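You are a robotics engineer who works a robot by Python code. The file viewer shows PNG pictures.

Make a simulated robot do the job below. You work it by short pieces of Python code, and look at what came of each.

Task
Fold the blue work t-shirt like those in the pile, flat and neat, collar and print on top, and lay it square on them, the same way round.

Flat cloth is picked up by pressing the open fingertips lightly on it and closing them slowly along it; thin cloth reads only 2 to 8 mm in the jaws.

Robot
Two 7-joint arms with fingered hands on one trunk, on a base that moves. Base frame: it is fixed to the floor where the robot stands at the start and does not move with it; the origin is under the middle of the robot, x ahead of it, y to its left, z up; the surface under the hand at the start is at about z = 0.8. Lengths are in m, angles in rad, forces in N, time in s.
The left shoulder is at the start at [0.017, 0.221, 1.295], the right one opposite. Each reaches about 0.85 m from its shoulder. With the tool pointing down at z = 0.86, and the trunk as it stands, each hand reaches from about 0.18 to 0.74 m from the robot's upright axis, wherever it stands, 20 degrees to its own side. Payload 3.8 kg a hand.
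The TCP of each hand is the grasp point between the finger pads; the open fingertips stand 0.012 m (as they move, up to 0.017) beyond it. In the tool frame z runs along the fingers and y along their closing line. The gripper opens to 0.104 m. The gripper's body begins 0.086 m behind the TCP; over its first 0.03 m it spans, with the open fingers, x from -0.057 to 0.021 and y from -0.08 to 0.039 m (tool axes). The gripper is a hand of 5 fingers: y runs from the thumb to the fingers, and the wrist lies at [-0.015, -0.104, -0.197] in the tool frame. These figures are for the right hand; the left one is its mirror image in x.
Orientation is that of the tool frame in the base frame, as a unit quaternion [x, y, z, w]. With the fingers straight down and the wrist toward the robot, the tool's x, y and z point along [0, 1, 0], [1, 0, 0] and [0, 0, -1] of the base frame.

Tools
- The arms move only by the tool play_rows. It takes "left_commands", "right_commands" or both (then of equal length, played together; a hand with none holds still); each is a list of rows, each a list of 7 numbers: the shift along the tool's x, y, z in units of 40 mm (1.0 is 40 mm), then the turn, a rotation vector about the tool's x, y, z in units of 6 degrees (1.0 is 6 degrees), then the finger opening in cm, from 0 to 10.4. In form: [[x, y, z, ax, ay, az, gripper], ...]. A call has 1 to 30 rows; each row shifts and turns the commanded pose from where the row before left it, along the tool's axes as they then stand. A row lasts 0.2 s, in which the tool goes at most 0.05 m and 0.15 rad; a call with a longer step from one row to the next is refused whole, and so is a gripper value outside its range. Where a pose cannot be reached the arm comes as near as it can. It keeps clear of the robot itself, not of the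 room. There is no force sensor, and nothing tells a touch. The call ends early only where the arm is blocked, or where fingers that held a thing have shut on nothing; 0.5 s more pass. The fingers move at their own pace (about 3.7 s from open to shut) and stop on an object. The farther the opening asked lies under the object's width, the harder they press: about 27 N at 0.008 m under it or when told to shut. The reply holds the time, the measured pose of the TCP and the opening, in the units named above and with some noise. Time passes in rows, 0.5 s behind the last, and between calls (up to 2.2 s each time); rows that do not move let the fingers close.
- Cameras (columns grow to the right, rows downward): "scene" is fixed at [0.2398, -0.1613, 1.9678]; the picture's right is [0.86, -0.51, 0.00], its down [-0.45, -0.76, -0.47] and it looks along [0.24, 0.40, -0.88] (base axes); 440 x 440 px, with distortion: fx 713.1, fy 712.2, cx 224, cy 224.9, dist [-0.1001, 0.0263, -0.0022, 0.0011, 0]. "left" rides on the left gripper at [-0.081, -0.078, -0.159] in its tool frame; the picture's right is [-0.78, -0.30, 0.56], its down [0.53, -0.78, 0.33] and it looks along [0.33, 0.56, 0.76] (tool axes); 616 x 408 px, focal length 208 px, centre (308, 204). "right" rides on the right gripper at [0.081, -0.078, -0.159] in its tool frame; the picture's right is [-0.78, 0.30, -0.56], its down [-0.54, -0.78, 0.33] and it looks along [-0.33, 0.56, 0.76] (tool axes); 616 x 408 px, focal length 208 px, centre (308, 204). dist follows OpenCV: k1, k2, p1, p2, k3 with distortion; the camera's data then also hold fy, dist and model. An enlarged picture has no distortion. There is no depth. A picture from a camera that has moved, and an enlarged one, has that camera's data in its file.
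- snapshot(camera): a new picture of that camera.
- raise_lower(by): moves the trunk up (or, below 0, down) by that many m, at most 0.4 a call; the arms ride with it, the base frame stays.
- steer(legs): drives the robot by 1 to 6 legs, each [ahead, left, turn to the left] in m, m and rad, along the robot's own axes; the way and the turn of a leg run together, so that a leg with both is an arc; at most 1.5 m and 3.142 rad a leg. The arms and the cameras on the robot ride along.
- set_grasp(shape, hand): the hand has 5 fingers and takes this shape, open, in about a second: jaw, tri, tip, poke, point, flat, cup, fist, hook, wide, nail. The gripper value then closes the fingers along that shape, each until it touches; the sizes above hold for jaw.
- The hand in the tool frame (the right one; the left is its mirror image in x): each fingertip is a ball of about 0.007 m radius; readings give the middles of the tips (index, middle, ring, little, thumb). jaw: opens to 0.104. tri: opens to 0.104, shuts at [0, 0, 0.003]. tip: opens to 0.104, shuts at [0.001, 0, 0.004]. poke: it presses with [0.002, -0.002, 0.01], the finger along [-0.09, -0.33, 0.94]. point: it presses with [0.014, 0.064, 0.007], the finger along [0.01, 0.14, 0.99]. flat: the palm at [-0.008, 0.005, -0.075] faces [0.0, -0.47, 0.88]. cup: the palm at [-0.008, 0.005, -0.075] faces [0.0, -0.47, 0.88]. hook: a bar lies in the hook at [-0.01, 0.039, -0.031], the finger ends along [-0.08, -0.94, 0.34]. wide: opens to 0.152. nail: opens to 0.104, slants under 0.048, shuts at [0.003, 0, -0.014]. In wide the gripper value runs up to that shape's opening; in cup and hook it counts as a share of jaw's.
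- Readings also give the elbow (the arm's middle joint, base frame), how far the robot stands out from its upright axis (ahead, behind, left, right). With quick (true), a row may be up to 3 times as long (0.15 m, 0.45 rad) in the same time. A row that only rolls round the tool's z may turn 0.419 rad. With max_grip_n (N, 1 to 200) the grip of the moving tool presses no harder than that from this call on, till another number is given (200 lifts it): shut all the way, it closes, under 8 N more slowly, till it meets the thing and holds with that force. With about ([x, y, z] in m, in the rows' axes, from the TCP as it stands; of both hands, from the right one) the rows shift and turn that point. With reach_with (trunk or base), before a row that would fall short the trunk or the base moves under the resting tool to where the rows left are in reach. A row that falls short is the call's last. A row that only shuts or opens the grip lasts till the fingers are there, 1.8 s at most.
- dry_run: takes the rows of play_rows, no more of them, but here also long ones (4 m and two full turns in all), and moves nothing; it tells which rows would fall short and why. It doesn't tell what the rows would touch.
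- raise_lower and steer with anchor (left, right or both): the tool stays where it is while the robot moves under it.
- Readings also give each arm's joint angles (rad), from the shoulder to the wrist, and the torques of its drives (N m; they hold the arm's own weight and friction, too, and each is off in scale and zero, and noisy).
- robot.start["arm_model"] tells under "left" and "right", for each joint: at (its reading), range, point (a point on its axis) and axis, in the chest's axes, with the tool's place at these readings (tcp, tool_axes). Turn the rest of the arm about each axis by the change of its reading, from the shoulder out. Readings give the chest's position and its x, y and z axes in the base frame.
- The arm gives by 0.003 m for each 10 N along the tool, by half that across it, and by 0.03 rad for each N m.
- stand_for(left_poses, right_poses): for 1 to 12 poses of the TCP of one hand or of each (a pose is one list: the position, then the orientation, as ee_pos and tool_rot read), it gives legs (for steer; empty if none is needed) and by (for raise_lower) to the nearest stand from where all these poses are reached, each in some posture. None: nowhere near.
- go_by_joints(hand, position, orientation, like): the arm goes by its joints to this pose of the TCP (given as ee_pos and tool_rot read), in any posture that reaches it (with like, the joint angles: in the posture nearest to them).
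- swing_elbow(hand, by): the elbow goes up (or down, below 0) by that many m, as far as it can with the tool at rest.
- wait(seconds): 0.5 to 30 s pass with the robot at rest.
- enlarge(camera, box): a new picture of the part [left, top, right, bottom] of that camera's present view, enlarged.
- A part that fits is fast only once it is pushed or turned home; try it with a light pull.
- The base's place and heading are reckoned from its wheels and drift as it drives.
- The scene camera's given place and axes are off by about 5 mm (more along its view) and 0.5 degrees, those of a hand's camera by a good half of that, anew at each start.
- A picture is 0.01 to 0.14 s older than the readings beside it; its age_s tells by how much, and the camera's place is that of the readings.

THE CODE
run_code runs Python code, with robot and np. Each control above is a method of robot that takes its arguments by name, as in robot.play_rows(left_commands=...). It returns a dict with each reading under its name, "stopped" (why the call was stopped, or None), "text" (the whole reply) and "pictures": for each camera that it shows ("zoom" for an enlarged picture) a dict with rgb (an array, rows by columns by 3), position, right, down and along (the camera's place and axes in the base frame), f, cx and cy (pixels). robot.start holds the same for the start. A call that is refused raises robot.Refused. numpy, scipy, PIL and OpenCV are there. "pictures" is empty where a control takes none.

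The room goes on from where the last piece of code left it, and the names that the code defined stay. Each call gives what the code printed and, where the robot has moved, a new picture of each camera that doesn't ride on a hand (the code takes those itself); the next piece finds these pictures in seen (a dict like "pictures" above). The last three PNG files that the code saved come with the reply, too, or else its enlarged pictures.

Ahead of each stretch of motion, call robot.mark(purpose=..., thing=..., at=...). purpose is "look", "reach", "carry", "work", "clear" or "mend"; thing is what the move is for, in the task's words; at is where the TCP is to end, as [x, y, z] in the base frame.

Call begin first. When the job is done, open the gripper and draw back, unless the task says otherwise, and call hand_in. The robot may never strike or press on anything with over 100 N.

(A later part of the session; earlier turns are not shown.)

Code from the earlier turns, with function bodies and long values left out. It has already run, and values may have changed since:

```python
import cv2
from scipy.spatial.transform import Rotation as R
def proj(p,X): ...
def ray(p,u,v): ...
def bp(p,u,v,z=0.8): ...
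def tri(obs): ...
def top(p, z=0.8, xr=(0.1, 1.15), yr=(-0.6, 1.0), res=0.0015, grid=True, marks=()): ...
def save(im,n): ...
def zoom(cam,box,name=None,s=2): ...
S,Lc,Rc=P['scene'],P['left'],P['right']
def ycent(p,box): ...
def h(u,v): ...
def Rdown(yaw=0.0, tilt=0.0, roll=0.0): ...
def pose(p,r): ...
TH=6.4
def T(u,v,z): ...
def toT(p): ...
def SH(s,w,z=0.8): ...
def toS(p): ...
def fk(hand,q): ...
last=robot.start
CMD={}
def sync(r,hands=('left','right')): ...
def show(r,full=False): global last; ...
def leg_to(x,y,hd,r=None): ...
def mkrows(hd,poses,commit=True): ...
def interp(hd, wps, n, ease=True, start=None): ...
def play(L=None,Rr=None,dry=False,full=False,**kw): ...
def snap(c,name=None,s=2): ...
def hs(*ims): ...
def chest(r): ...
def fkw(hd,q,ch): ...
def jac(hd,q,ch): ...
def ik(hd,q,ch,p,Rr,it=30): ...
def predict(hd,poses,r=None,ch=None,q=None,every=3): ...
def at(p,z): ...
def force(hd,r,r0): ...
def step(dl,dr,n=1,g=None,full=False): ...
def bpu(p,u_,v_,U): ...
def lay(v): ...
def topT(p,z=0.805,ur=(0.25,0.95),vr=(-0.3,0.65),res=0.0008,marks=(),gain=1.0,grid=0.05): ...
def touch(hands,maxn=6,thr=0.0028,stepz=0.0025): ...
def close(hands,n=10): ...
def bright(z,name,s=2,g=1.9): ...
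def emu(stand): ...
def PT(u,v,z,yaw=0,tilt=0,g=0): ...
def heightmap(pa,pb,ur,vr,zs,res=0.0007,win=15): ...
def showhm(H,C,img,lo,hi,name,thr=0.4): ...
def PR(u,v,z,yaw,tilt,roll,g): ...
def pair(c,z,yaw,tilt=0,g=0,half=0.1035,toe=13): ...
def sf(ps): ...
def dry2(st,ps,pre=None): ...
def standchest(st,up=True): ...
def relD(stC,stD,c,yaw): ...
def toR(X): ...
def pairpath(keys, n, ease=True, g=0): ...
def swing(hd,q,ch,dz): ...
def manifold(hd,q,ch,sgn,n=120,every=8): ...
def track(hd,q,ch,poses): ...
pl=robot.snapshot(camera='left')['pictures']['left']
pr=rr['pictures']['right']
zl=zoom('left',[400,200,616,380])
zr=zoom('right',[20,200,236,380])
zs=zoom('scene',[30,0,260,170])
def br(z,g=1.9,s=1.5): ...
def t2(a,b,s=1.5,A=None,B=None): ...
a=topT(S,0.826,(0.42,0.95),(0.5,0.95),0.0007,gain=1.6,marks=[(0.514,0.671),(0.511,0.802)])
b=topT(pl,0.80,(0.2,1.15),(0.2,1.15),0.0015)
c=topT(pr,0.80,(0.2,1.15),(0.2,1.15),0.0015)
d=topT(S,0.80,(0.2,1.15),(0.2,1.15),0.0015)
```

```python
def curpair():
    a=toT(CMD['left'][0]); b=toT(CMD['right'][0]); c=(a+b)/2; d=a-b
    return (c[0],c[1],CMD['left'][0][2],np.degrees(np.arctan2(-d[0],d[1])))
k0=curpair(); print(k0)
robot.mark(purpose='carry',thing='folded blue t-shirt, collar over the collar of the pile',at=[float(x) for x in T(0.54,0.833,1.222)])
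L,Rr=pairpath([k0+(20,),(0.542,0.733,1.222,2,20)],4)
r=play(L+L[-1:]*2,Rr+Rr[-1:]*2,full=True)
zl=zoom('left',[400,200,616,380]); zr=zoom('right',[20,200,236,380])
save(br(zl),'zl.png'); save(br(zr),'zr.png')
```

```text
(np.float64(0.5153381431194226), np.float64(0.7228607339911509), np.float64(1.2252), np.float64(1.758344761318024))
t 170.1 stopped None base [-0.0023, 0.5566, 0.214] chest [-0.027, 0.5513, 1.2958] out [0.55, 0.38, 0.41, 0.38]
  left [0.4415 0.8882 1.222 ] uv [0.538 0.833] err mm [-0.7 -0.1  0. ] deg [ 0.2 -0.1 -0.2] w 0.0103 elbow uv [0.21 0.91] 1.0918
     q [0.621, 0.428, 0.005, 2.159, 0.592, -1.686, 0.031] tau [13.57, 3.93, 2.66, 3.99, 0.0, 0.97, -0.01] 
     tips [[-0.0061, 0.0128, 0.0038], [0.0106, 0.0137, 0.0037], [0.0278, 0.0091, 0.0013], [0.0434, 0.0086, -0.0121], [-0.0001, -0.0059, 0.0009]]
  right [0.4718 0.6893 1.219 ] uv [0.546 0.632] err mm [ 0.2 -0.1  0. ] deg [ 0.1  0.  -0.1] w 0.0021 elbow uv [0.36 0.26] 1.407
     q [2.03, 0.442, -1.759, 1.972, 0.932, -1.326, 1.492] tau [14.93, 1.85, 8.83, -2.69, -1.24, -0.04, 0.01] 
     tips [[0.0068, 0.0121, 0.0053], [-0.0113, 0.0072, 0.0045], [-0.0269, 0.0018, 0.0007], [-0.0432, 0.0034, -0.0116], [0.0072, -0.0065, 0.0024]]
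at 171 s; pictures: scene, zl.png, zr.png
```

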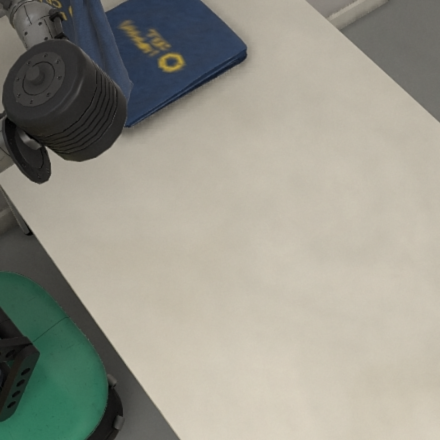

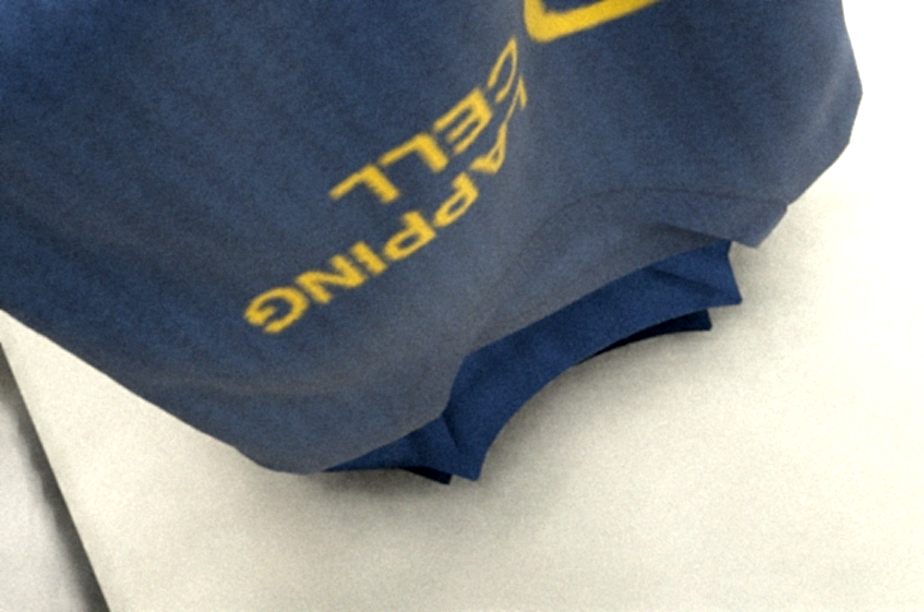

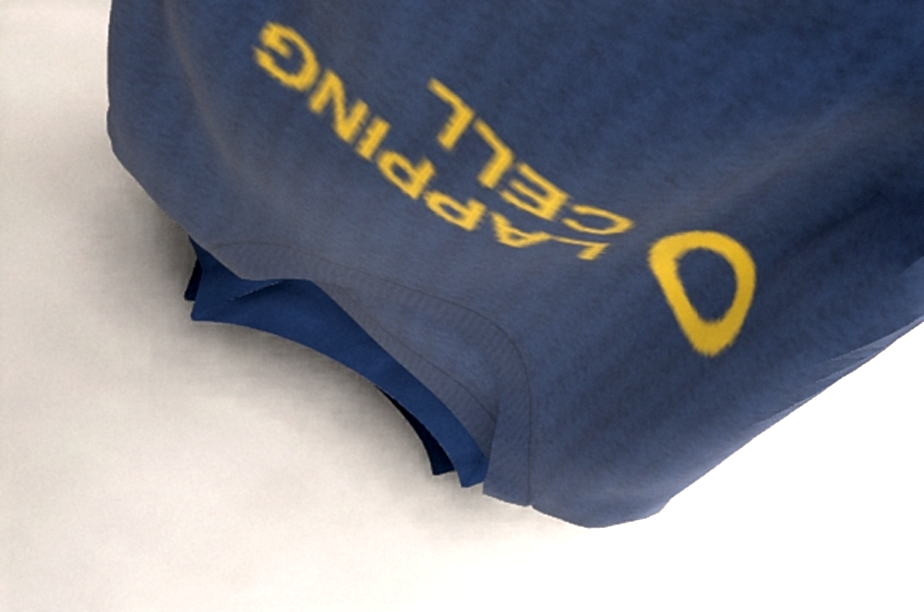

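```python
pts=dict(topL=((476,479),(191,319)),topR=((741,303),(462,486)),lowL=((447,484),(184,299)),lowR=((710,329),(434,474)),myR=((757,247),(483,492)),myRs=((787,203),(532,504)),myL=((444,412),(243,278)),myLs=((405,437),(203,247)),shL=((290,472),(112,150)),shR=((848,143),(597,527)))
for n,(a,b) in pts.items():
    print(n,t2(a,b))
    for zz in {'t':(0.826,),'l':(0.81,),'m':(0.865,0.88),'s':(0.9,)}[n[0]]: print('     ',zz,toT(bp(zl,(a[0]+.5)/1.5-.5,(a[1]+.5)/1.5-.5,zz)).round(3),toT(bp(zr,(b[0]+.5)/1.5-.5,(b[1]+.5)/1.5-.5,zz)).round(3))
```

```text
topL (array([0.504, 0.798]), np.float64(0.848), [array([1.1, 1.2]), array([ 1.5, -1.1])])
      0.826 [0.509 0.799] [0.507 0.803]
topR (array([0.508, 0.661]), np.float64(0.854), [array([-0.9, -0.5]), array([-0.5,  0.7])])
      0.826 [0.515 0.655] [0.515 0.66 ]
lowL (array([0.512, 0.812]), np.float64(0.828), [array([1.2, 1.3]), array([ 1.7, -1.2])])
      0.81 [0.517 0.813] [0.515 0.816]
lowR (array([0.511, 0.674]), np.float64(0.833), [array([-0.5, -0.3]), array([-0.3,  0.4])])
      0.81 [0.516 0.67 ] [0.516 0.673]
myR (array([0.497, 0.659]), np.float64(0.934), [array([8.7, 4.8]), array([ 5. , -6.5])])
      0.865 [0.518 0.64 ] [0.509 0.653]
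      0.88 [0.514 0.644] [0.506 0.654]
myRs (array([0.501, 0.641]), np.float64(0.94), [array([9.3, 4.7]), array([ 4.8, -6.7])])
      0.865 [0.525 0.617] [0.516 0.631]
      0.88 [0.521 0.622] [0.512 0.633]
myL (array([0.508, 0.784]), np.float64(0.923), [array([5. , 4.5]), array([ 5.7, -4.8])])
      0.865 [0.527 0.787] [0.52  0.797]
      0.88 [0.523 0.786] [0.516 0.793]
myLs (array([0.51 , 0.805]), np.float64(0.916), [array([4.4, 4.2]), array([ 5.6, -4.3])])
      0.865 [0.527 0.81 ] [0.52  0.818]
      0.88 [0.523 0.808] [0.516 0.814]
shL (array([0.519, 0.856]), np.float64(0.916), [array([6.9, 7. ]), array([ 9.9, -7.4])])
      0.9 [0.53  0.861] [0.518 0.861]
shR (array([0.505, 0.615]), np.float64(0.948), [array([8.2, 3.8]), array([ 3.8, -5.6])])
      0.9 [0.522 0.596] [0.514 0.605]
at 171 s; pictures: none, as the robot has not moved
```

```python
k0=(0.542,0.733,1.222,2,20)
K1=[k0,(0.528,0.739,1.197,2,20),(0.532,0.740,1.175,2,20),(0.55,0.740,1.15,2,20),(0.62,0.741,1.08,2,18),(0.675,0.742,1.028,2,15)]
L1_,R1_=pairpath(K1,16)
ql=predict('left',L1_,every=5); qr=predict('right',R1_,every=5)
K2=[K1[-1],(0.735,0.744,0.972,2,11),(0.805,0.746,0.908,2,4),(0.858,0.747,0.862,2,-4)]
L2_,R2_=pairpath(K2,14)
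def chmix(st,f):
    b=T(st[0],st[1],0); Rz=R.from_euler('z',np.radians(st[2]+TH))
    return b+Rz.apply(np.array([-0.0232,0,1.296])*(1-f)+f*np.array([0.051,0,1.0338])), Rz.as_matrix()@R.from_euler('y',0.0229*(1-f)+0.3*f).as_matrix()
for st in [(0.128,0.56,5.9),(0.128,0.58,5.9)]:
    print('----',st)
    for hd,q,P0,P in (('left',ql,L1_[-1],L2_),('right',qr,R1_[-1],R2_)):
        for f in np.linspace(0,1,6):
            s_=(0.056+(st[0]-0.056)*f,0.552+(st[1]-0.552)*f,5.9); q,e,er=ik(hd,q,chmix(s_,0),np.array(P0[0]),P0[1])
        for f in np.linspace(0,0.9,8):
            q,e,er=ik(hd,q,chmix(st,f),np.array(P0[0]),P0[1])
        predict(hd,[P0]+P,ch=chmix(st,0.9),q=q,every=5)
```

```text
left 0 tcp [0.53 0.84] 1.22 err 0.0 0.0 elbow [0.21 0.91] 1.087 q [ 0.59  0.43  0.02  2.18  0.59 -1.68  0.03]
left 5 tcp [0.55 0.84] 1.15 err 0.0 0.0 elbow [0.17 0.9 ] 1.057 q [ 0.4   0.41  0.03  2.14  0.54 -1.48 -0.04]
left 10 tcp [0.62 0.84] 1.07 err 0.0 0.0 elbow [0.19 0.89] 1.06 q [ 0.47  0.35 -0.08  1.8   0.47 -1.25 -0.12]
left 15 tcp [0.67 0.84] 1.03 err 0.0 0.0 elbow [0.22 0.87] 1.074 q [ 0.59  0.3  -0.14  1.51  0.46 -1.13 -0.18]
right 0 tcp [0.54 0.63] 1.21 err 0.0 0.0 elbow [0.36 0.26] 1.406 q [ 2.02  0.43 -1.76  1.99  0.92 -1.34  1.51]
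right 5 tcp [0.56 0.64] 1.14 err 0.0 0.0 elbow [0.37 0.28] 1.375 q [ 1.91  0.39 -1.87  1.95  0.76 -1.28  1.61]
right 10 tcp [0.63 0.64] 1.07 err 0.0 0.0 elbow [0.39 0.3 ] 1.332 q [ 1.76  0.32 -1.95  1.64  0.68 -1.05  1.54]
right 15 tcp [0.68 0.64] 1.03 err 0.0 0.0 elbow [0.39 0.32] 1.303 q [ 1.66  0.23 -1.98  1.35  0.73 -0.89  1.44]
---- (0.128, 0.56, 5.9)
left 0 tcp [0.67 0.84] 1.03 err 0.0 0.0 elbow [0.4  0.92] 0.893 q [ 1.12  0.39 -0.04  2.04  0.61 -1.9   0.07]
left 5 tcp [0.73 0.84] 0.97 err 0.0 0.0 elbow [0.4  0.91] 0.886 q [ 1.1   0.37 -0.11  1.83  0.56 -1.73  0.  ]
left 10 tcp [0.81 0.85] 0.9 err 0.0 0.0 elbow [0.43 0.89] 0.913 q [ 1.24  0.28 -0.22  1.32  0.51 -1.54 -0.1 ]
left 14 tcp [0.85 0.85] 0.86 err 0.0 0.0 elbow [0.46 0.86] 0.962 q [ 1.44  0.19 -0.28  0.85  0.49 -1.41 -0.19]
right 0 tcp [0.68 0.64] 1.03 err 0.0 0.0 elbow [0.49 0.27] 1.166 q [ 2.28  0.45 -1.6   1.87  1.11 -1.39  1.31]
right 5 tcp [0.74 0.64] 0.97 err 0.0 0.0 elbow [0.51 0.29] 1.137 q [ 2.17  0.41 -1.67  1.68  1.08 -1.26  1.21]
right 10 tcp [0.82 0.65] 0.9 err 0.0 0.0 elbow [0.52 0.33] 1.091 q [ 2.    0.25 -1.69  1.2   1.2  -1.09  0.92]
right 14 tcp [0.86 0.65] 0.86 err 0.0 0.0 elbow [0.52 0.4 ] 1.062 q [ 1.89  0.03 -1.64  0.69  1.36 -1.06  0.58]
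---- (0.128, 0.58, 5.9)
left 0 tcp [0.67 0.84] 1.03 err 0.0 0.0 elbow [0.4  0.93] 0.89 q [ 1.13  0.34 -0.07  2.05  0.56 -1.92  0.08]
left 5 tcp [0.73 0.84] 0.97 err 0.0 0.0 elbow [0.4  0.92] 0.883 q [ 1.1   0.32 -0.13  1.84  0.51 -1.75  0.02]
left 10 tcp [0.81 0.85] 0.9 err 0.0 0.0 elbow [0.43 0.9 ] 0.909 q [ 1.23  0.24 -0.23  1.34  0.47 -1.55 -0.08]
left 14 tcp [0.85 0.85] 0.86 err 0.0 0.0 elbow [0.46 0.88] 0.958 q [ 1.42  0.16 -0.27  0.88  0.46 -1.42 -0.16]
right 0 tcp [0.68 0.64] 1.03 err 0.0 0.0 elbow [0.48 0.27] 1.166 q [ 2.3   0.52 -1.62  1.92  1.13 -1.38  1.29]
right 5 tcp [0.74 0.64] 0.97 err 0.0 0.0 elbow [0.5  0.29] 1.138 q [ 2.19  0.48 -1.69  1.74  1.09 -1.24  1.2 ]
right 10 tcp [0.82 0.65] 0.9 err 0.0 0.0 elbow [0.52 0.34] 1.094 q [ 2.01  0.31 -1.71  1.26  1.21 -1.07  0.92]
right 14 tcp [0.86 0.65] 0.86 err 0.0 0.0 elbow [0.52 0.4 ] 1.065 q [ 1.91  0.11 -1.67  0.79  1.38 -1.05  0.6 ]
at 171 s; pictures: none, as the robot has not moved
```

```python
st=(0.128,0.575,5.9)
for hd,q,P0,P in (('left',ql,L1_[-1],L2_),('right',qr,R1_[-1],R2_)):
    for f in np.linspace(0,1,6):
        s_=(0.056+(st[0]-0.056)*f,0.552+(st[1]-0.552)*f,5.9); q,e,er=ik(hd,q,chmix(s_,0),np.array(P0[0]),P0[1])
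    for f in np.linspace(0,0.73,8):
        q,e,er=ik(hd,q,chmix(st,f),np.array(P0[0]),P0[1])
    predict(hd,[P0]+P,ch=chmix(st,0.73),q=q,every=5)
robot.mark(purpose='carry',thing='folded blue t-shirt, laid onto the pile collar first',at=[float(x) for x in T(0.855,0.847,0.862)])
L1_,R1_=pairpath(K1,18)
r=play(L1_,R1_,full=True)
pl=robot.snapshot(camera='left')['pictures']['left']; pr=robot.snapshot(camera='right')['pictures']['right']
save(np.clip((cv2.resize(np.vstack([pl['rgb'],pr['rgb']]),None,fx=1.6,fy=1.6,interpolation=cv2.INTER_CUBIC)-10.)*1.5,0,255).astype(np.uint8),'hands.png')
zs=zoom('scene',[30,0,260,170]); save(br(zs,1.4,2),'zs.png')
```

```text
left 0 tcp [0.67 0.84] 1.03 err 0.0 0.0 elbow [0.37 0.92] 0.908 q [ 0.94  0.36 -0.06  2.07  0.54 -1.8   0.05]
left 5 tcp [0.73 0.84] 0.97 err 0.0 0.0 elbow [0.37 0.91] 0.908 q [ 0.95  0.33 -0.13  1.82  0.49 -1.63 -0.01]
left 10 tcp [0.81 0.85] 0.9 err 0.0 0.0 elbow [0.41 0.89] 0.942 q [ 1.13  0.24 -0.23  1.27  0.46 -1.44 -0.11]
left 14 tcp [0.85 0.85] 0.86 err 0.0 0.0 elbow [0.45 0.86] 1.002 q [ 1.37  0.14 -0.27  0.73  0.45 -1.29 -0.22]
right 0 tcp [0.68 0.64] 1.03 err 0.0 0.0 elbow [0.48 0.27] 1.197 q [ 2.19  0.5  -1.7   1.93  1.03 -1.32  1.36]
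right 5 tcp [0.74 0.64] 0.97 err 0.0 0.0 elbow [0.5  0.29] 1.168 q [ 2.08  0.45 -1.75  1.71  1.01 -1.17  1.26]
right 10 tcp [0.82 0.65] 0.9 err 0.0 0.0 elbow [0.51 0.34] 1.121 q [ 1.9   0.26 -1.77  1.18  1.18 -0.99  0.93]
right 14 tcp [0.86 0.65] 0.86 err 0.0 0.0 elbow [0.51 0.42] 1.087 q [ 1.78  0.01 -1.69  0.6   1.39 -0.97  0.53]
t 174.9 stopped None base [-0.0023, 0.5566, 0.214] chest [-0.0269, 0.5514, 1.2959] out [0.69, 0.38, 0.37, 0.35]
  left [0.5733 0.9123 1.0287] uv [0.671 0.843] err mm [-0.1  0.3  0.7] deg [-0.1 -0.2  0.3] w 0.0101 elbow uv [0.22 0.88] 1.0739
     q [0.585, 0.304, -0.147, 1.511, 0.463, -1.124, -0.175] tau [16.06, 2.68, 2.62, 7.21, 0.08, 0.76, 0.11] 
     tips [[-0.0061, 0.0128, 0.0038], [0.0106, 0.0137, 0.0037], [0.0278, 0.0091, 0.0013], [0.0434, 0.0086, -0.0121], [-0.0001, -0.0059, 0.0009]]
  right [0.6026 0.7133 1.0257] uv [0.678 0.642] err mm [-0.2  0.1  0.7] deg [ 0.1 -0.2 -0.2] w 0.0021 elbow uv [0.39 0.32] 1.302
     q [1.658, 0.232, -1.97, 1.356, 0.724, -0.892, 1.44] tau [18.7, 1.13, 8.48, -1.03, -1.04, -0.05, 0.06] 
     tips [[0.0068, 0.0121, 0.0053], [-0.0113, 0.0072, 0.0045], [-0.0269, 0.0018, 0.0007], [-0.0432, 0.0034, -0.0116], [0.0072, -0.0065, 0.0024]]
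at 175 s; pictures: scene, hands.png, zs.png
```

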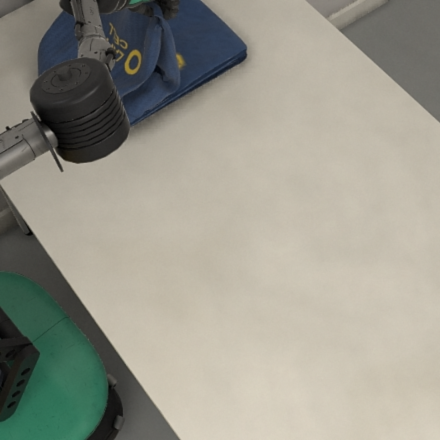

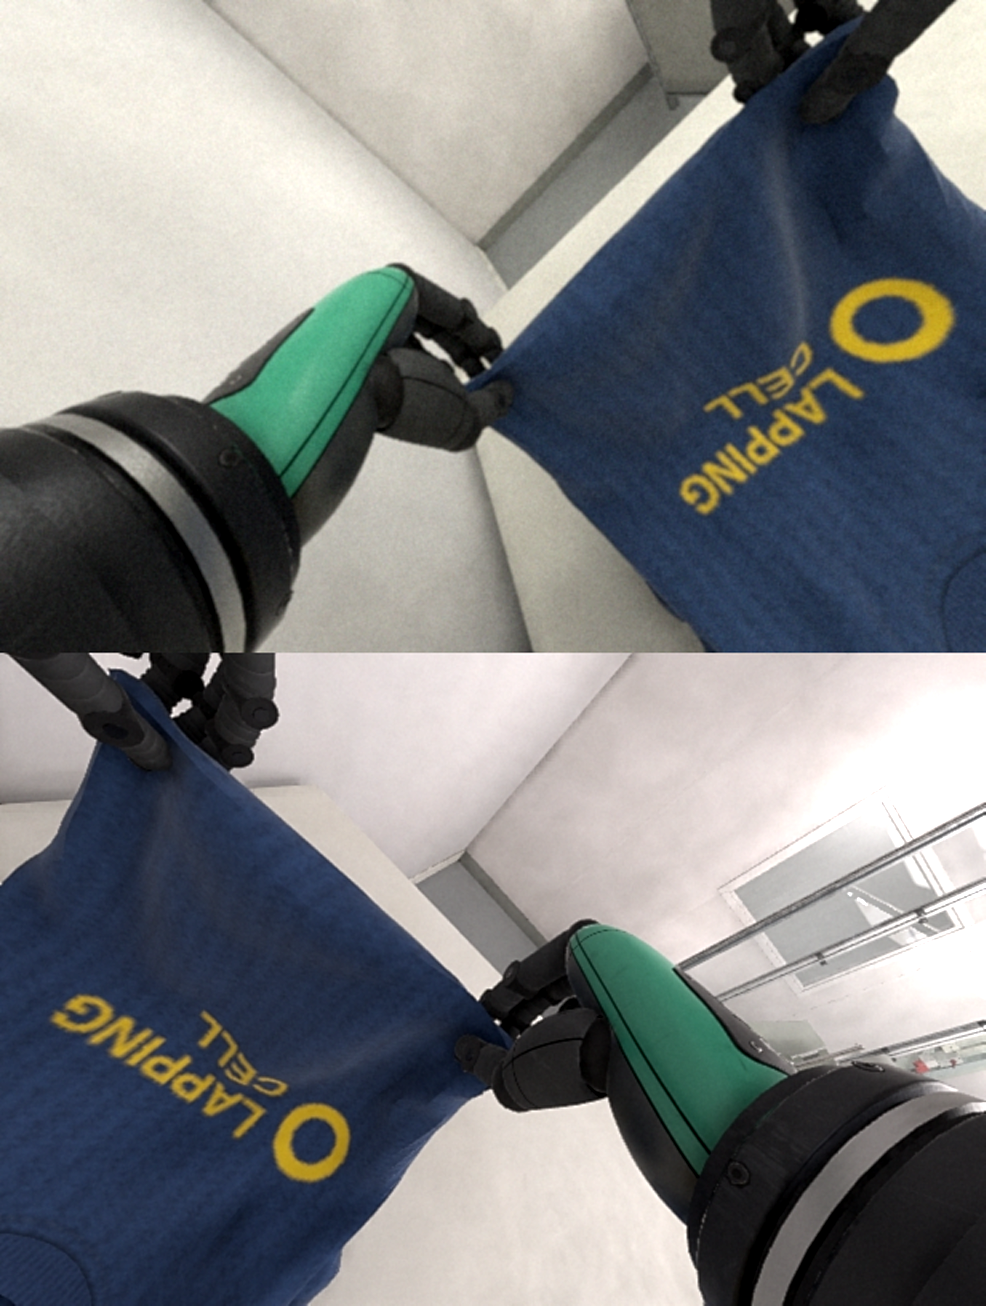

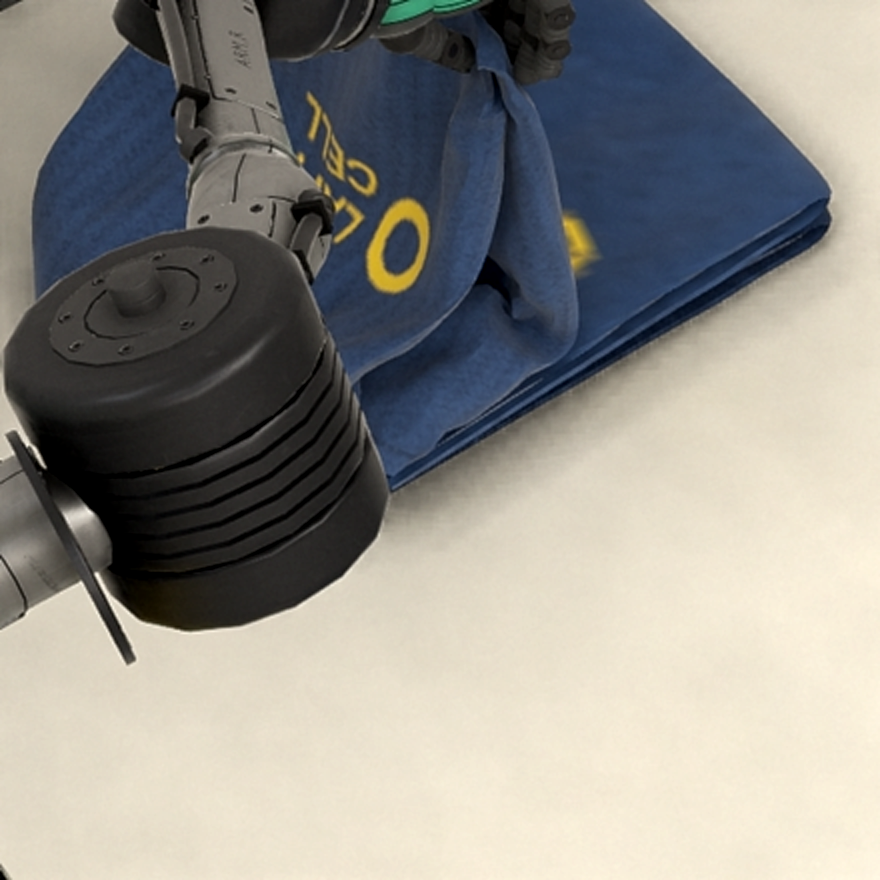

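```python
a=topT(zs,0.84,(0.42,0.95),(0.5,0.95),0.0008,gain=1.6,marks=[(0.512,0.785),(0.515,0.637),(0.548,0.858),(0.56,0.583)])
b=topT(pl,0.845,(0.42,0.95),(0.5,0.95),0.0008,gain=1.6); c=topT(pr,0.845,(0.42,0.95),(0.5,0.95),0.0008,gain=1.6)
save(hs(a,b,c),'a.png')
z2=zoom('scene',[90,20,200,130]); save(br(z2,1.8,2),'z2.png')
```

```text
at 175 s; pictures: a.png, z2.png
```

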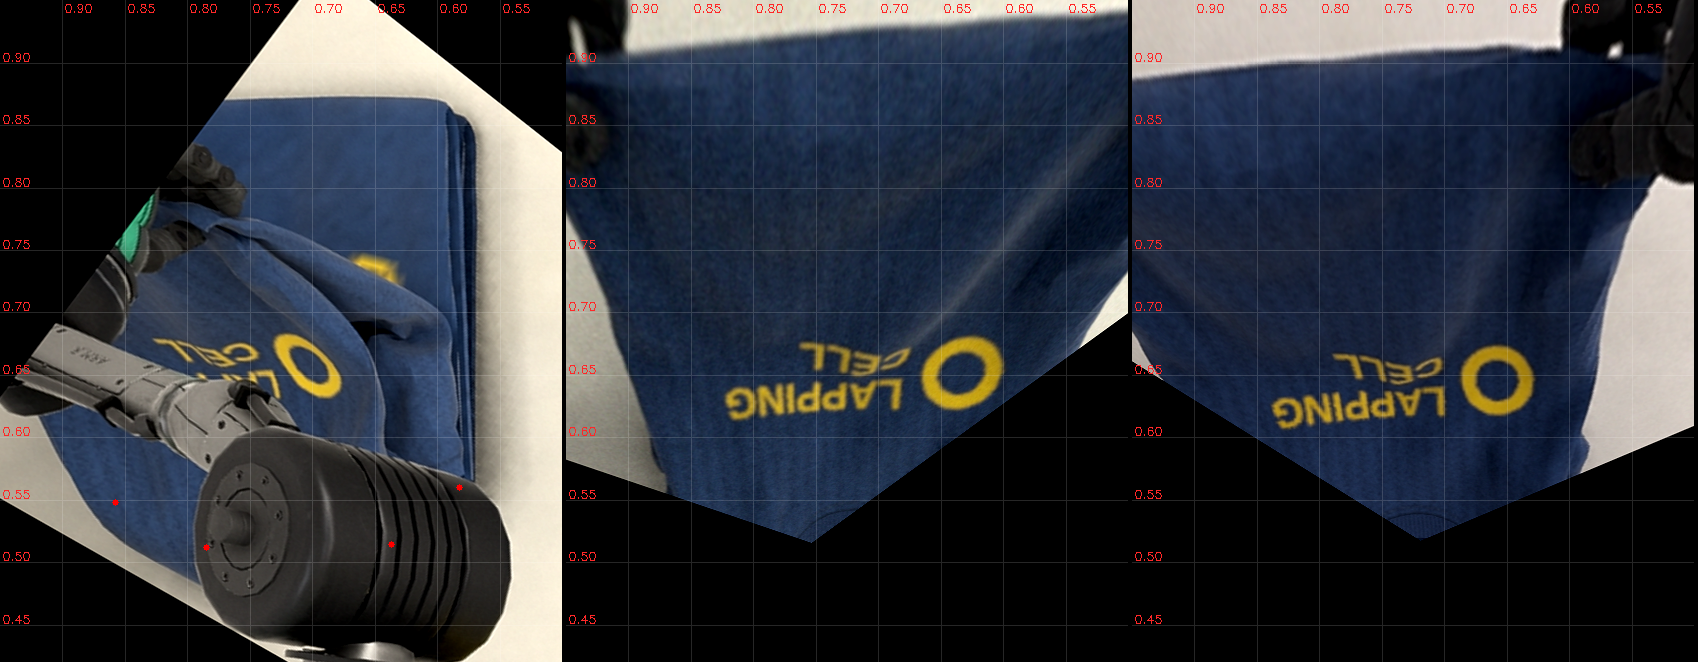

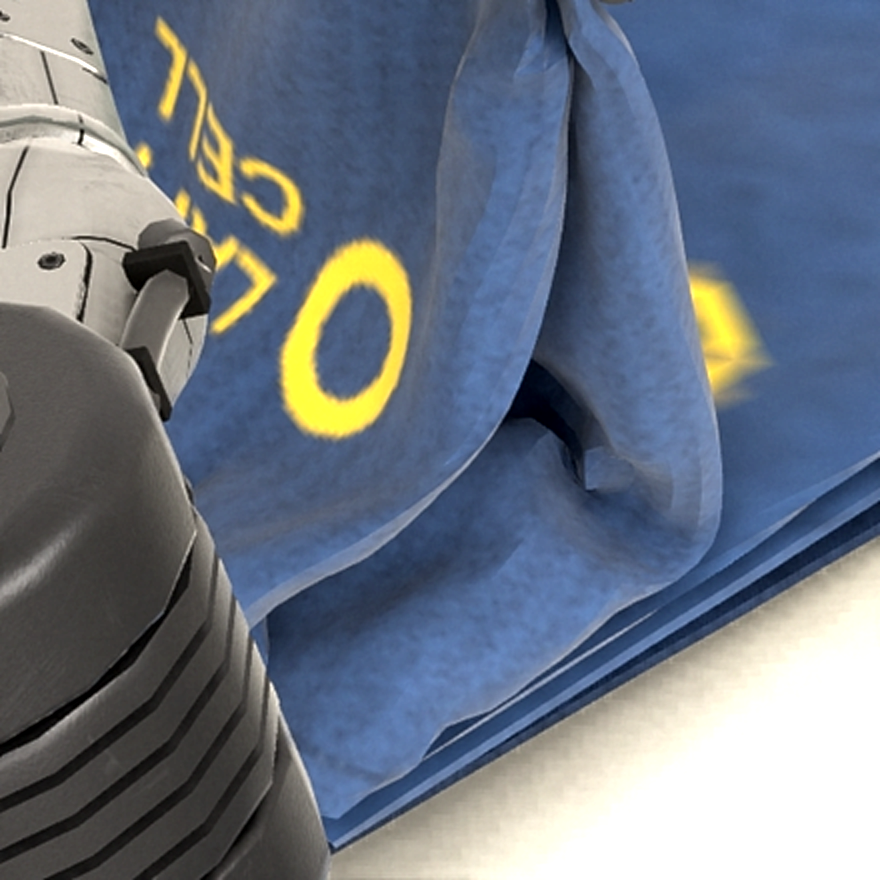

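```python
r=robot.steer(legs=[[0.072,-0.004,0]]); sync(r); show(r,True)
pl=robot.snapshot(camera='left')['pictures']['left']; pr=robot.snapshot(camera='right')['pictures']['right']
zs=zoom('scene',[30,0,260,170]); save(br(zs,1.4,2),'zs.png')
a=topT(zs,0.84,(0.42,0.95),(0.5,0.95),0.0008,gain=1.6,marks=[(0.512,0.785),(0.515,0.637),(0.548,0.858),(0.56,0.583)])
b=topT(pl,0.845,(0.42,0.95),(0.5,0.95),0.0008,gain=1.6); c=topT(pr,0.845,(0.42,0.95),(0.5,0.95),0.0008,gain=1.6)
save(hs(a,b,c),'a.png')
```

```text
t 178.1 stopped stopped in leg 1: the robot was blocked; the commanded pose is now the measured one base [0.0505, 0.5686, 0.21] chest [0.0317, 0.5606, 1.2961] out [0.69, 0.39, 0.37, 0.35]
  left [0.6317 0.9211 1.0285] uv [0.73  0.845] err mm [0. 0. 0.] deg [0. 0. 0.] w 0.0101 elbow uv [0.28 0.88] 1.0741
     q [0.583, 0.304, -0.147, 1.513, 0.461, -1.126, -0.173] tau [16.16, 2.71, 2.83, 7.24, 0.17, 0.89, 0.05] 
     tips [[-0.0061, 0.0128, 0.0038], [0.0106, 0.0137, 0.0037], [0.0278, 0.0091, 0.0013], [0.0434, 0.0086, -0.0121], [-0.0001, -0.0059, 0.0009]]
  right [0.6617 0.7218 1.0253] uv [0.738 0.644] err mm [0. 0. 0.] deg [0. 0. 0.] w 0.0021 elbow uv [0.45 0.33] 1.302
     q [1.656, 0.232, -1.972, 1.354, 0.723, -0.892, 1.442] tau [19.16, 0.65, 8.81, -1.68, -0.94, 0.01, 0.04] 
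     tips [[0.0068, 0.0121, 0.0053], [-0.0113, 0.0072, 0.0045], [-0.0269, 0.0018, 0.0007], [-0.0432, 0.0034, -0.0116], [0.0072, -0.0065, 0.0024]]
at 178 s; pictures: scene, zs.png, a.png
```

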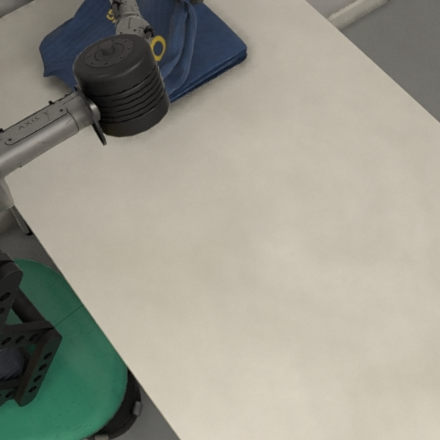

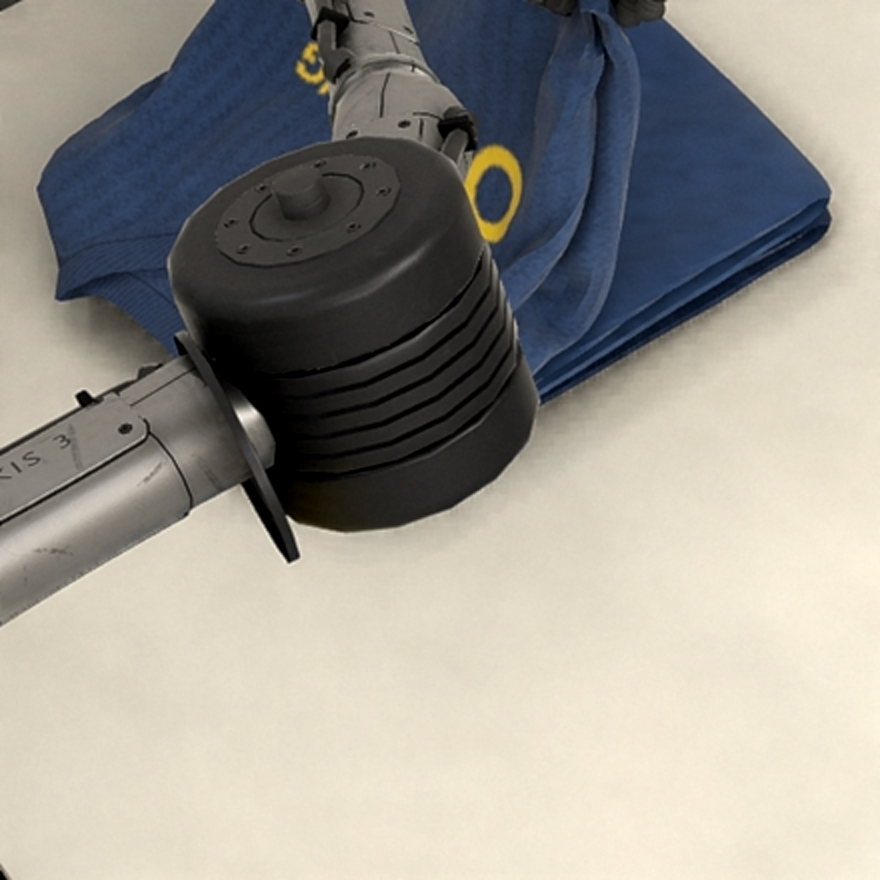

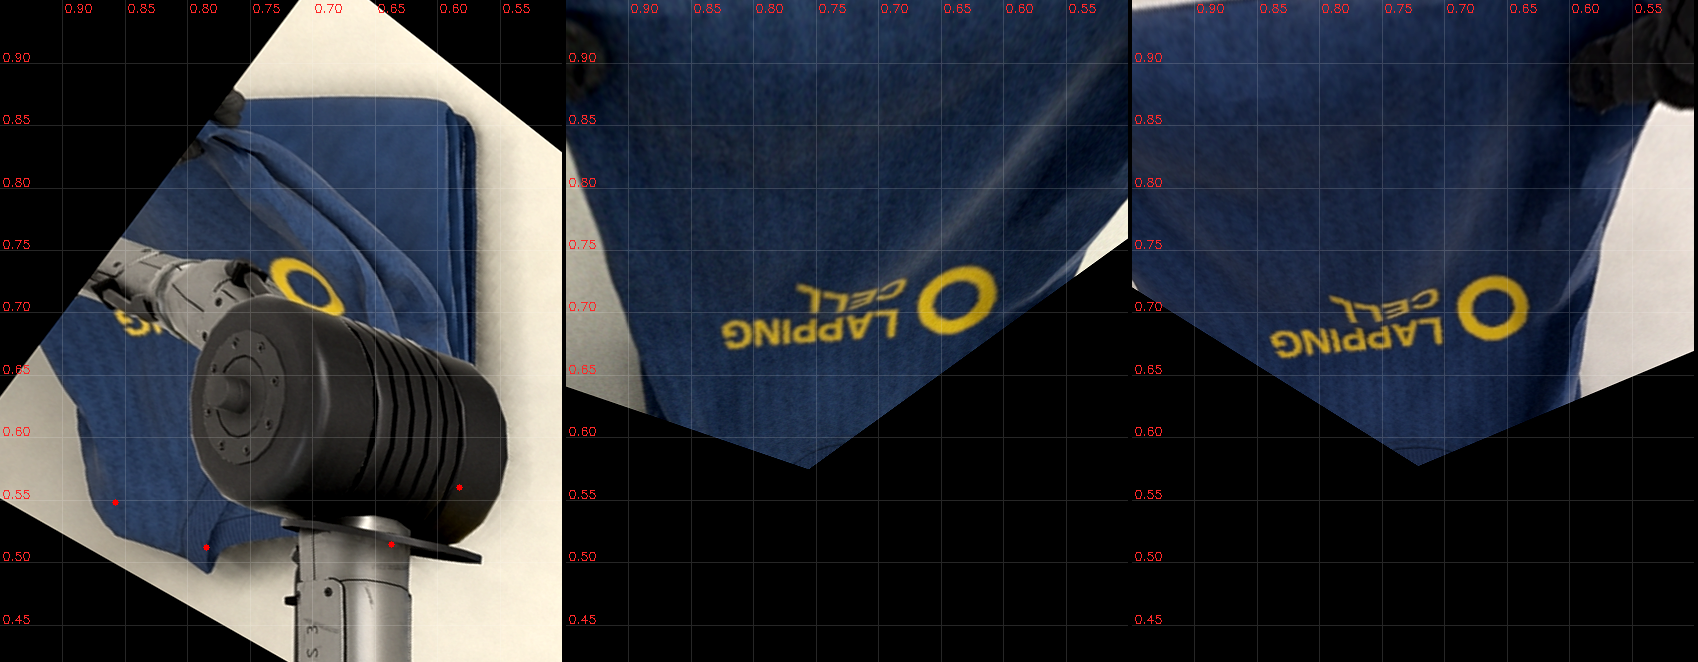

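```python
print(r['text'])
zb=zoom('scene',[0,170,200,440]); save(br(zb,1.7,2),'zb.png')
print(toT(np.array([0.0505,0.5686,0])))
```

```text
t: 178.1
left_ee_pos: [0.6317, 0.9211, 1.0285]
left_tool_rot: [0.728, 0.673, 0.109, 0.074]
left_grip_width: 0.0101
left_shape: jaw
left_fingertips: [[-0.0061, 0.0128, 0.0038], [0.0106, 0.0137, 0.0037], [0.0278, 0.0091, 0.0013], [0.0434, 0.0086, -0.0121], [-0.0001, -0.0059, 0.0009]]
left_joint angles: [0.583, 0.304, -0.147, 1.513, 0.461, -1.126, -0.173]
left_joint torques: [16.16, 2.71, 2.83, 7.24, 0.17, 0.89, 0.05]
left_elbow: [0.1758, 0.9028, 1.0741]
right_ee_pos: [0.6617, 0.7218, 1.0253]
right_tool_rot: [0.56, 0.818, 0.089, 0.097]
right_grip_width: 0.0021
right_shape: jaw
right_fingertips: [[0.0068, 0.0121, 0.0053], [-0.0113, 0.0072, 0.0045], [-0.0269, 0.0018, 0.0007], [-0.0432, 0.0034, -0.0116], [0.0072, -0.0065, 0.0024]]
right_joint angles: [1.656, 0.232, -1.972, 1.354, 0.723, -0.892, 1.442]
right_joint torques: [19.16, 0.65, 8.81, -1.68, -0.94, 0.01, 0.04]
right_elbow: [0.4099, 0.3742, 1.302]
trunk travel left (down, up): [-0.366, 0.09]
robot x, y, heading: [0.0505, 0.5686, 0.21]
stands out: [0.69, 0.39, 0.37, 0.35]
chest position: [0.0317, 0.5606, 1.2961]
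chest axes: [[0.9773, 0.2105, -0.023], [-0.2106, 0.9776, -0.0001], [0.0224, 0.0049, 0.9997]]
stopped in leg 1: the robot was blocked; the commanded pose is now the measured one
[0.11356651 0.55942726]
at 178 s; pictures: zb.png
```

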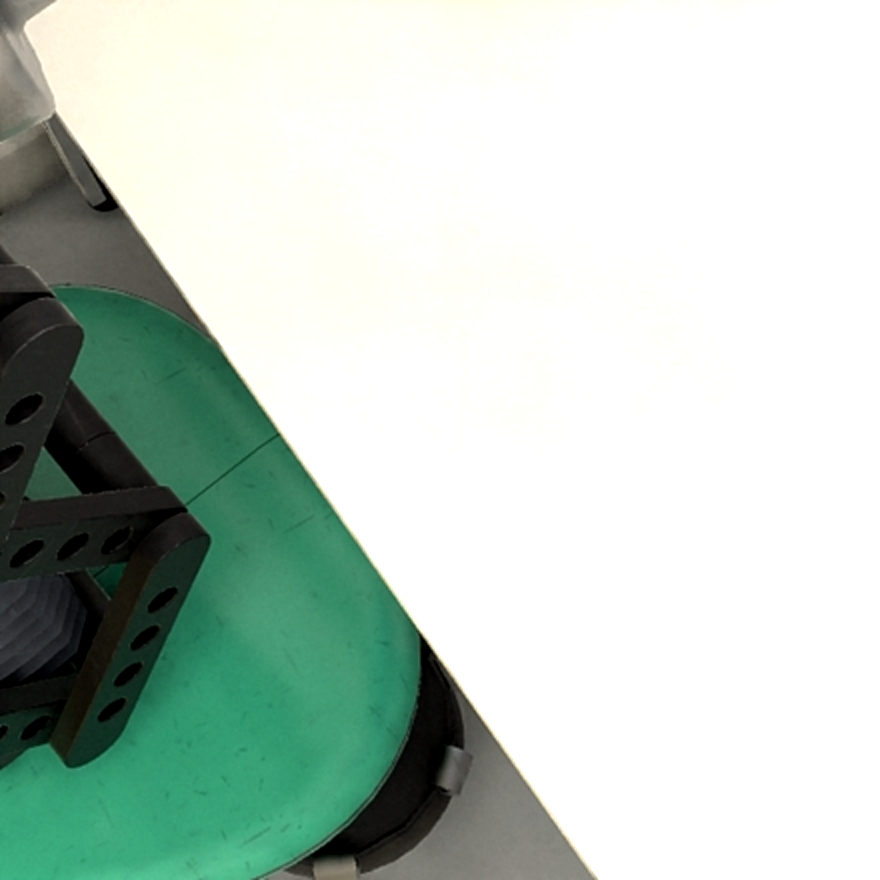

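```python
for n,px,zz in [('wheel',(470,765),0.1),('wheel2',(335,868),0.1),('foot',(102,205),0.0),('shell R',(420,660),0.3),('shell seam',(277,437),0.35),('shell L',(215,345),0.33),('knee R',(208,540),0.6),('knee L',(82,340),0.6)]:
    print(n,toT(bp(zb,px[0]/2,px[1]/2,zz)).round(3))
print(curpair())
k0=curpair()
K2=[k0+(15,),(0.775,0.745,0.975,2,11),(0.825,0.746,0.91,2,4),(0.858,0.747,0.862,2,-2)]
L2_,R2_=pairpath(K2,14)
c0=chest(last); stn=(*toT(np.array([0.0505+0.0045,0.5686-0.003,0])),np.degrees(0.21)-TH); print(stn,chmix(stn,0)[0],c0[0])
for F in (0.75,0.9,1.0):
  print('----',F)
  for hd,P in (('left',L2_),('right',R2_)):
    q=np.array(last[hd+'_joint angles']); P0=(CMD[hd][0],CMD[hd][1],0)
    for f in np.linspace(0,F,10): q,e,er=ik(hd,q,chmix(stn,f),np.array(P0[0]),P0[1])
    predict(hd,[P0]+P,ch=chmix(stn,F),q=q,every=5)
```

```text
wheel [0.317 0.297]
wheel2 [0.185 0.294]
foot [0.34  0.988]
shell R [0.321 0.332]
shell seam [0.326 0.526]
shell L [0.329 0.629]
knee R [0.239 0.383]
knee L [0.243 0.55 ]
(np.float64(0.7342358676820437), np.float64(0.7442436987366412), np.float64(1.0285), np.float64(2.160285022688867))
(np.float64(0.11770406360973049), np.float64(0.5559443438058854), np.float64(5.632113697747288)) [0.03230968 0.56076373 1.296     ] [0.0317 0.5606 1.2961]
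---- 0.75
left 0 tcp [0.73 0.84] 1.03 err 0.0 0.0 elbow [0.38 0.9 ] 0.932 q [ 1.09  0.35 -0.1   1.77  0.53 -1.66 -0.04]
left 5 tcp [0.77 0.85] 0.98 err 0.0 0.0 elbow [0.39 0.89] 0.932 q [ 1.1   0.32 -0.15  1.57  0.5  -1.54 -0.09]
left 10 tcp [0.83 0.85] 0.9 err 0.0 0.0 elbow [0.42 0.87] 0.962 q [ 1.24  0.24 -0.22  1.1   0.47 -1.38 -0.18]
left 14 tcp [0.85 0.85] 0.86 err 0.0 0.0 elbow [0.44 0.85] 1.004 q [ 1.4   0.17 -0.25  0.69  0.47 -1.24 -0.26]
right 0 tcp [0.74 0.64] 1.03 err 0.0 0.0 elbow [0.48 0.29] 1.187 q [ 2.16  0.37 -1.71  1.62  1.05 -1.2   1.21]
right 5 tcp [0.78 0.64] 0.97 err 0.0 0.0 elbow [0.49 0.31] 1.159 q [ 2.06  0.31 -1.75  1.43  1.07 -1.09  1.12]
right 10 tcp [0.83 0.65] 0.9 err 0.0 0.0 elbow [0.5  0.36] 1.11 q [ 1.89  0.12 -1.74  0.94  1.24 -0.97  0.81]
right 14 tcp [0.86 0.65] 0.86 err 0.0 0.0 elbow [0.49 0.44] 1.078 q [ 1.77 -0.14 -1.66  0.38  1.39 -0.94  0.44]
---- 0.9
left 0 tcp [0.73 0.84] 1.03 err 0.0 0.0 elbow [0.41 0.9 ] 0.914 q [ 1.23  0.35 -0.1   1.77  0.54 -1.75 -0.02]
left 5 tcp [0.77 0.85] 0.98 err 0.0 0.0 elbow [0.41 0.89] 0.91 q [ 1.22  0.32 -0.15  1.59  0.51 -1.64 -0.07]
left 10 tcp [0.83 0.85] 0.9 err 0.0 0.0 elbow [0.43 0.87] 0.932 q [ 1.32  0.25 -0.22  1.17  0.48 -1.48 -0.15]
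left 14 tcp [0.85 0.85] 0.86 err 0.0 0.0 elbow [0.45 0.86] 0.964 q [ 1.44  0.19 -0.25  0.82  0.47 -1.36 -0.22]
right 0 tcp [0.74 0.64] 1.03 err 0.0 0.0 elbow [0.49 0.29] 1.16 q [ 2.25  0.37 -1.65  1.61  1.12 -1.26  1.16]
right 5 tcp [0.78 0.64] 0.97 err 0.0 0.0 elbow [0.5  0.31] 1.133 q [ 2.15  0.32 -1.69  1.44  1.12 -1.16  1.08]
right 10 tcp [0.83 0.65] 0.9 err 0.0 0.0 elbow [0.51 0.36] 1.088 q [ 1.99  0.16 -1.7   1.01  1.25 -1.05  0.82]
right 14 tcp [0.86 0.65] 0.86 err 0.0 0.0 elbow [0.51 0.41] 1.06 q [ 1.89 -0.02 -1.65  0.61  1.36 -1.02  0.56]
---- 1.0
left 0 tcp [0.73 0.84] 1.03 err 0.0 0.0 elbow [0.43 0.9 ] 0.905 q [ 1.33  0.34 -0.1   1.75  0.55 -1.81 -0.01]
left 5 tcp [0.77 0.85] 0.98 err 0.0 0.0 elbow [0.43 0.9 ] 0.897 q [ 1.3   0.32 -0.15  1.59  0.52 -1.69 -0.05]
left 10 tcp [0.83 0.85] 0.9 err 0.0 0.0 elbow [0.44 0.88] 0.914 q [ 1.38  0.26 -0.22  1.19  0.49 -1.54 -0.13]
left 14 tcp [0.85 0.85] 0.86 err 0.0 0.0 elbow [0.46 0.86] 0.942 q [ 1.49  0.2  -0.25  0.88  0.48 -1.43 -0.2 ]
right 0 tcp [0.74 0.64] 1.03 err 0.0 0.0 elbow [0.49 0.29] 1.142 q [ 2.31  0.37 -1.61  1.59  1.16 -1.3   1.13]
right 5 tcp [0.78 0.64] 0.97 err 0.0 0.0 elbow [0.5  0.31] 1.116 q [ 2.21  0.33 -1.65  1.44  1.16 -1.21  1.05]
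right 10 tcp [0.83 0.65] 0.9 err 0.0 0.0 elbow [0.52 0.35] 1.073 q [ 2.05  0.17 -1.67  1.05  1.27 -1.1   0.81]
right 14 tcp [0.86 0.65] 0.86 err 0.0 0.0 elbow [0.52 0.4 ] 1.047 q [ 1.96  0.01 -1.64  0.69  1.36 -1.07  0.59]
at 178 s; pictures: none, as the robot has not moved
```

```python
ims=[]
for n in ['S','S6','S7','S8','S9','S10']:
    im=globals()[n]['rgb'].copy(); im=np.clip((im-10.)*1.5,0,255).astype(np.uint8); cv2.putText(im,n,(380,20),0,0.6,(255,0,0),2); ims.append(im)
save(np.vstack([hs(*ims[:3]),hs(*ims[3:])]),'old.png')
```

```text
at 178 s; pictures: old.png
```

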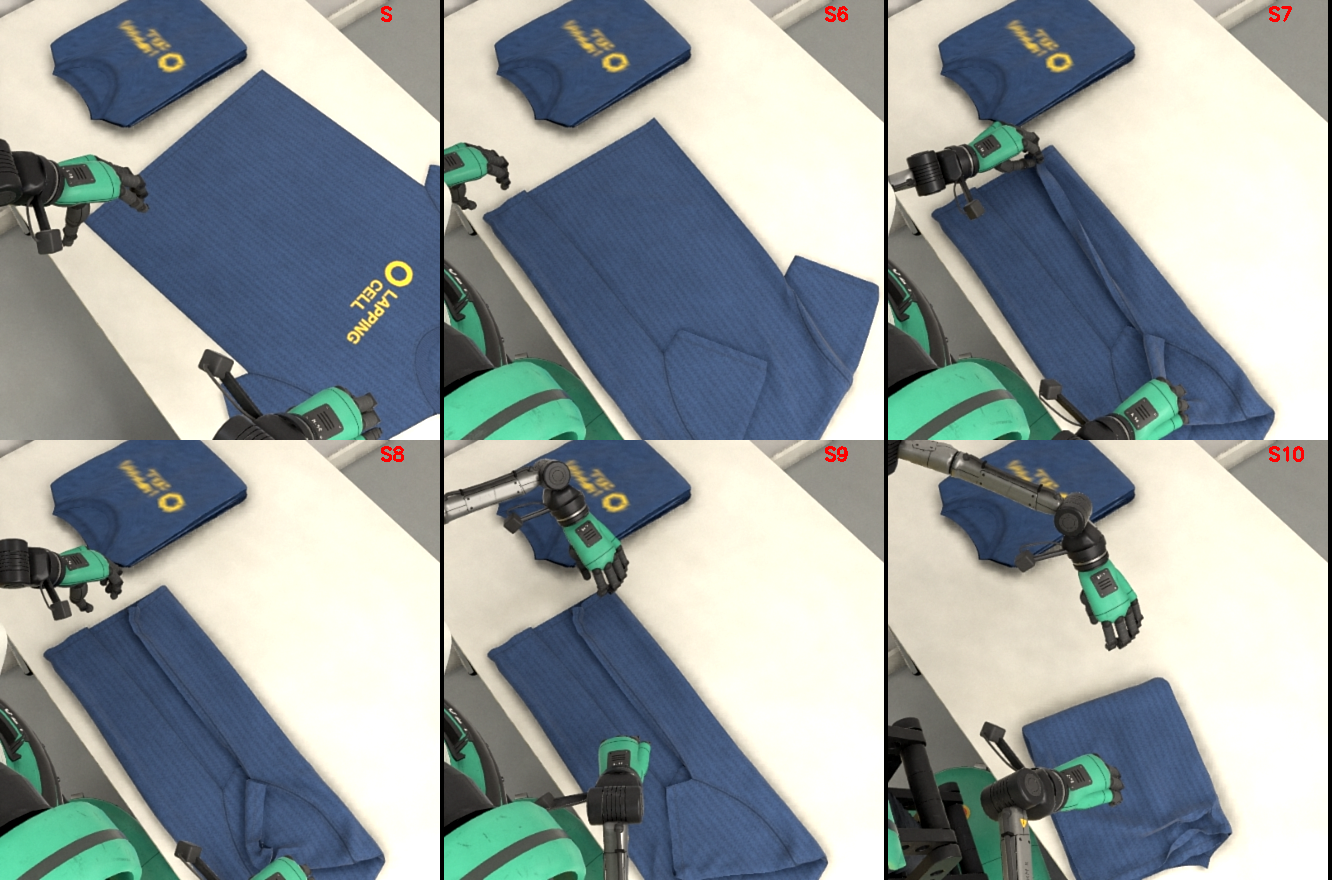

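```python
r=robot.raise_lower(by=-0.225,anchor='both'); show(r,True); sync(r)
if r['stopped']: print(r['text'])
zs=zoom('scene',[30,0,260,170]); save(br(zs,1.4,2),'zs.png')
print(curpair(), r['trunk travel left (down, up)'] if 'trunk travel left (down, up)' in r else '')
```

```text
t 182.2 stopped None base [0.0505, 0.5686, 0.21] chest [0.098, 0.5751, 1.0612] out [0.69, 0.39, 0.38, 0.36]
  left [0.6316 0.921  1.0298] uv [0.73  0.845] err mm [-0.1 -0.1  1.3] deg [-0.2  0.1 -0. ] w 0.0101 elbow uv [0.41 0.9 ] 0.9158
     q [1.216, 0.342, -0.099, 1.77, 0.541, -1.756, -0.021] tau [16.31, 1.89, 2.32, 4.48, 0.03, 1.03, 0.04] 
     tips [[-0.0061, 0.0128, 0.0038], [0.0106, 0.0137, 0.0037], [0.0278, 0.0091, 0.0013], [0.0434, 0.0086, -0.0121], [-0.0001, -0.0059, 0.0009]]
  right [0.6619 0.721  1.0262] uv [0.738 0.643] err mm [ 0.2 -0.8  0.9] deg [ 0.1 -0.1 -0.4] w 0.0021 elbow uv [0.49 0.29] 1.1619
     q [2.244, 0.382, -1.655, 1.62, 1.11, -1.265, 1.176] tau [16.28, 0.92, 8.79, -2.61, -1.18, 0.37, 0.06] 
     tips [[0.0068, 0.0121, 0.0053], [-0.0113, 0.0072, 0.0045], [-0.0269, 0.0018, 0.0007], [-0.0432, 0.0034, -0.0116], [0.0072, -0.0065, 0.0024]]
(np.float64(0.734235395058509), np.float64(0.7437909297264087), np.float64(1.0298), np.float64(2.214799546387197)) [-0.141, 0.315]
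at 183 s; pictures: scene, zs.png
```

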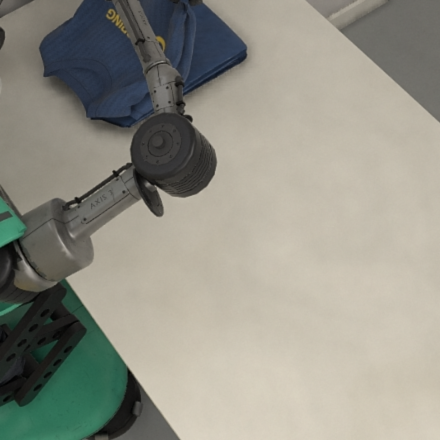

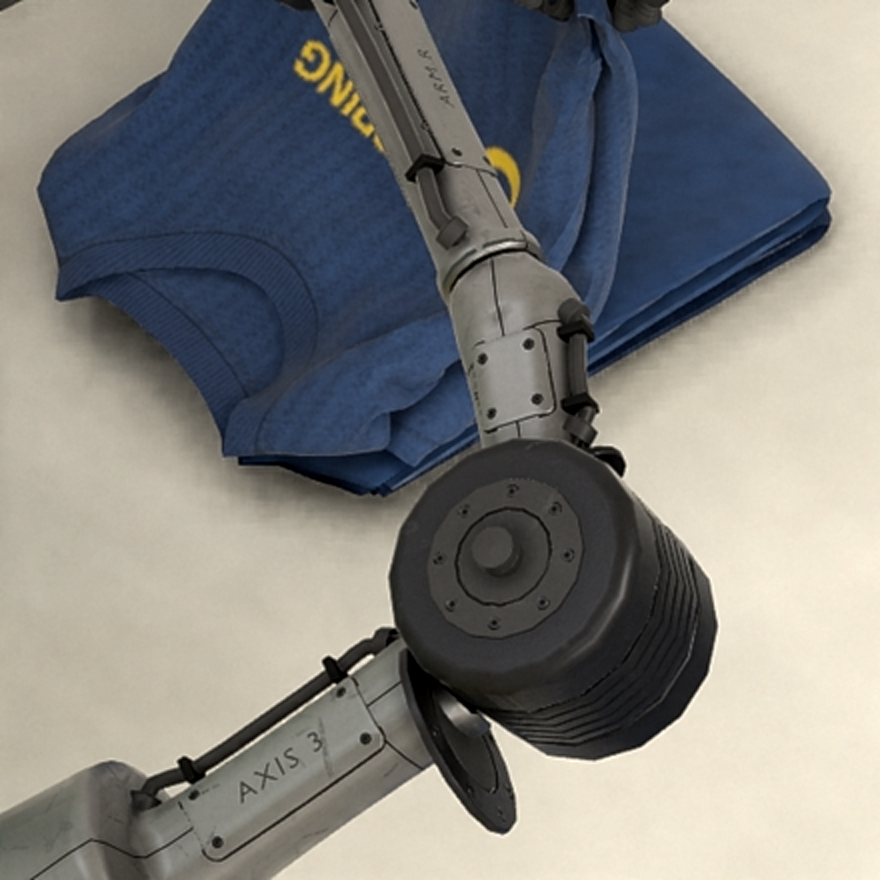

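```python
mk=[(0.512,0.785),(0.515,0.637),(0.548,0.858),(0.56,0.583)]
a=topT(zs,0.838,(0.42,0.95),(0.5,0.95),0.0007,gain=1.8,marks=mk); b=topT(S,0.826,(0.42,0.95),(0.5,0.95),0.0007,gain=1.8,marks=mk)
save(hs(a,b),'a.png')
z2=zoom('scene',[30,30,150,150]); save(br(z2,1.8,2),'z2.png')
```

```text
at 183 s; pictures: a.png, z2.png
```

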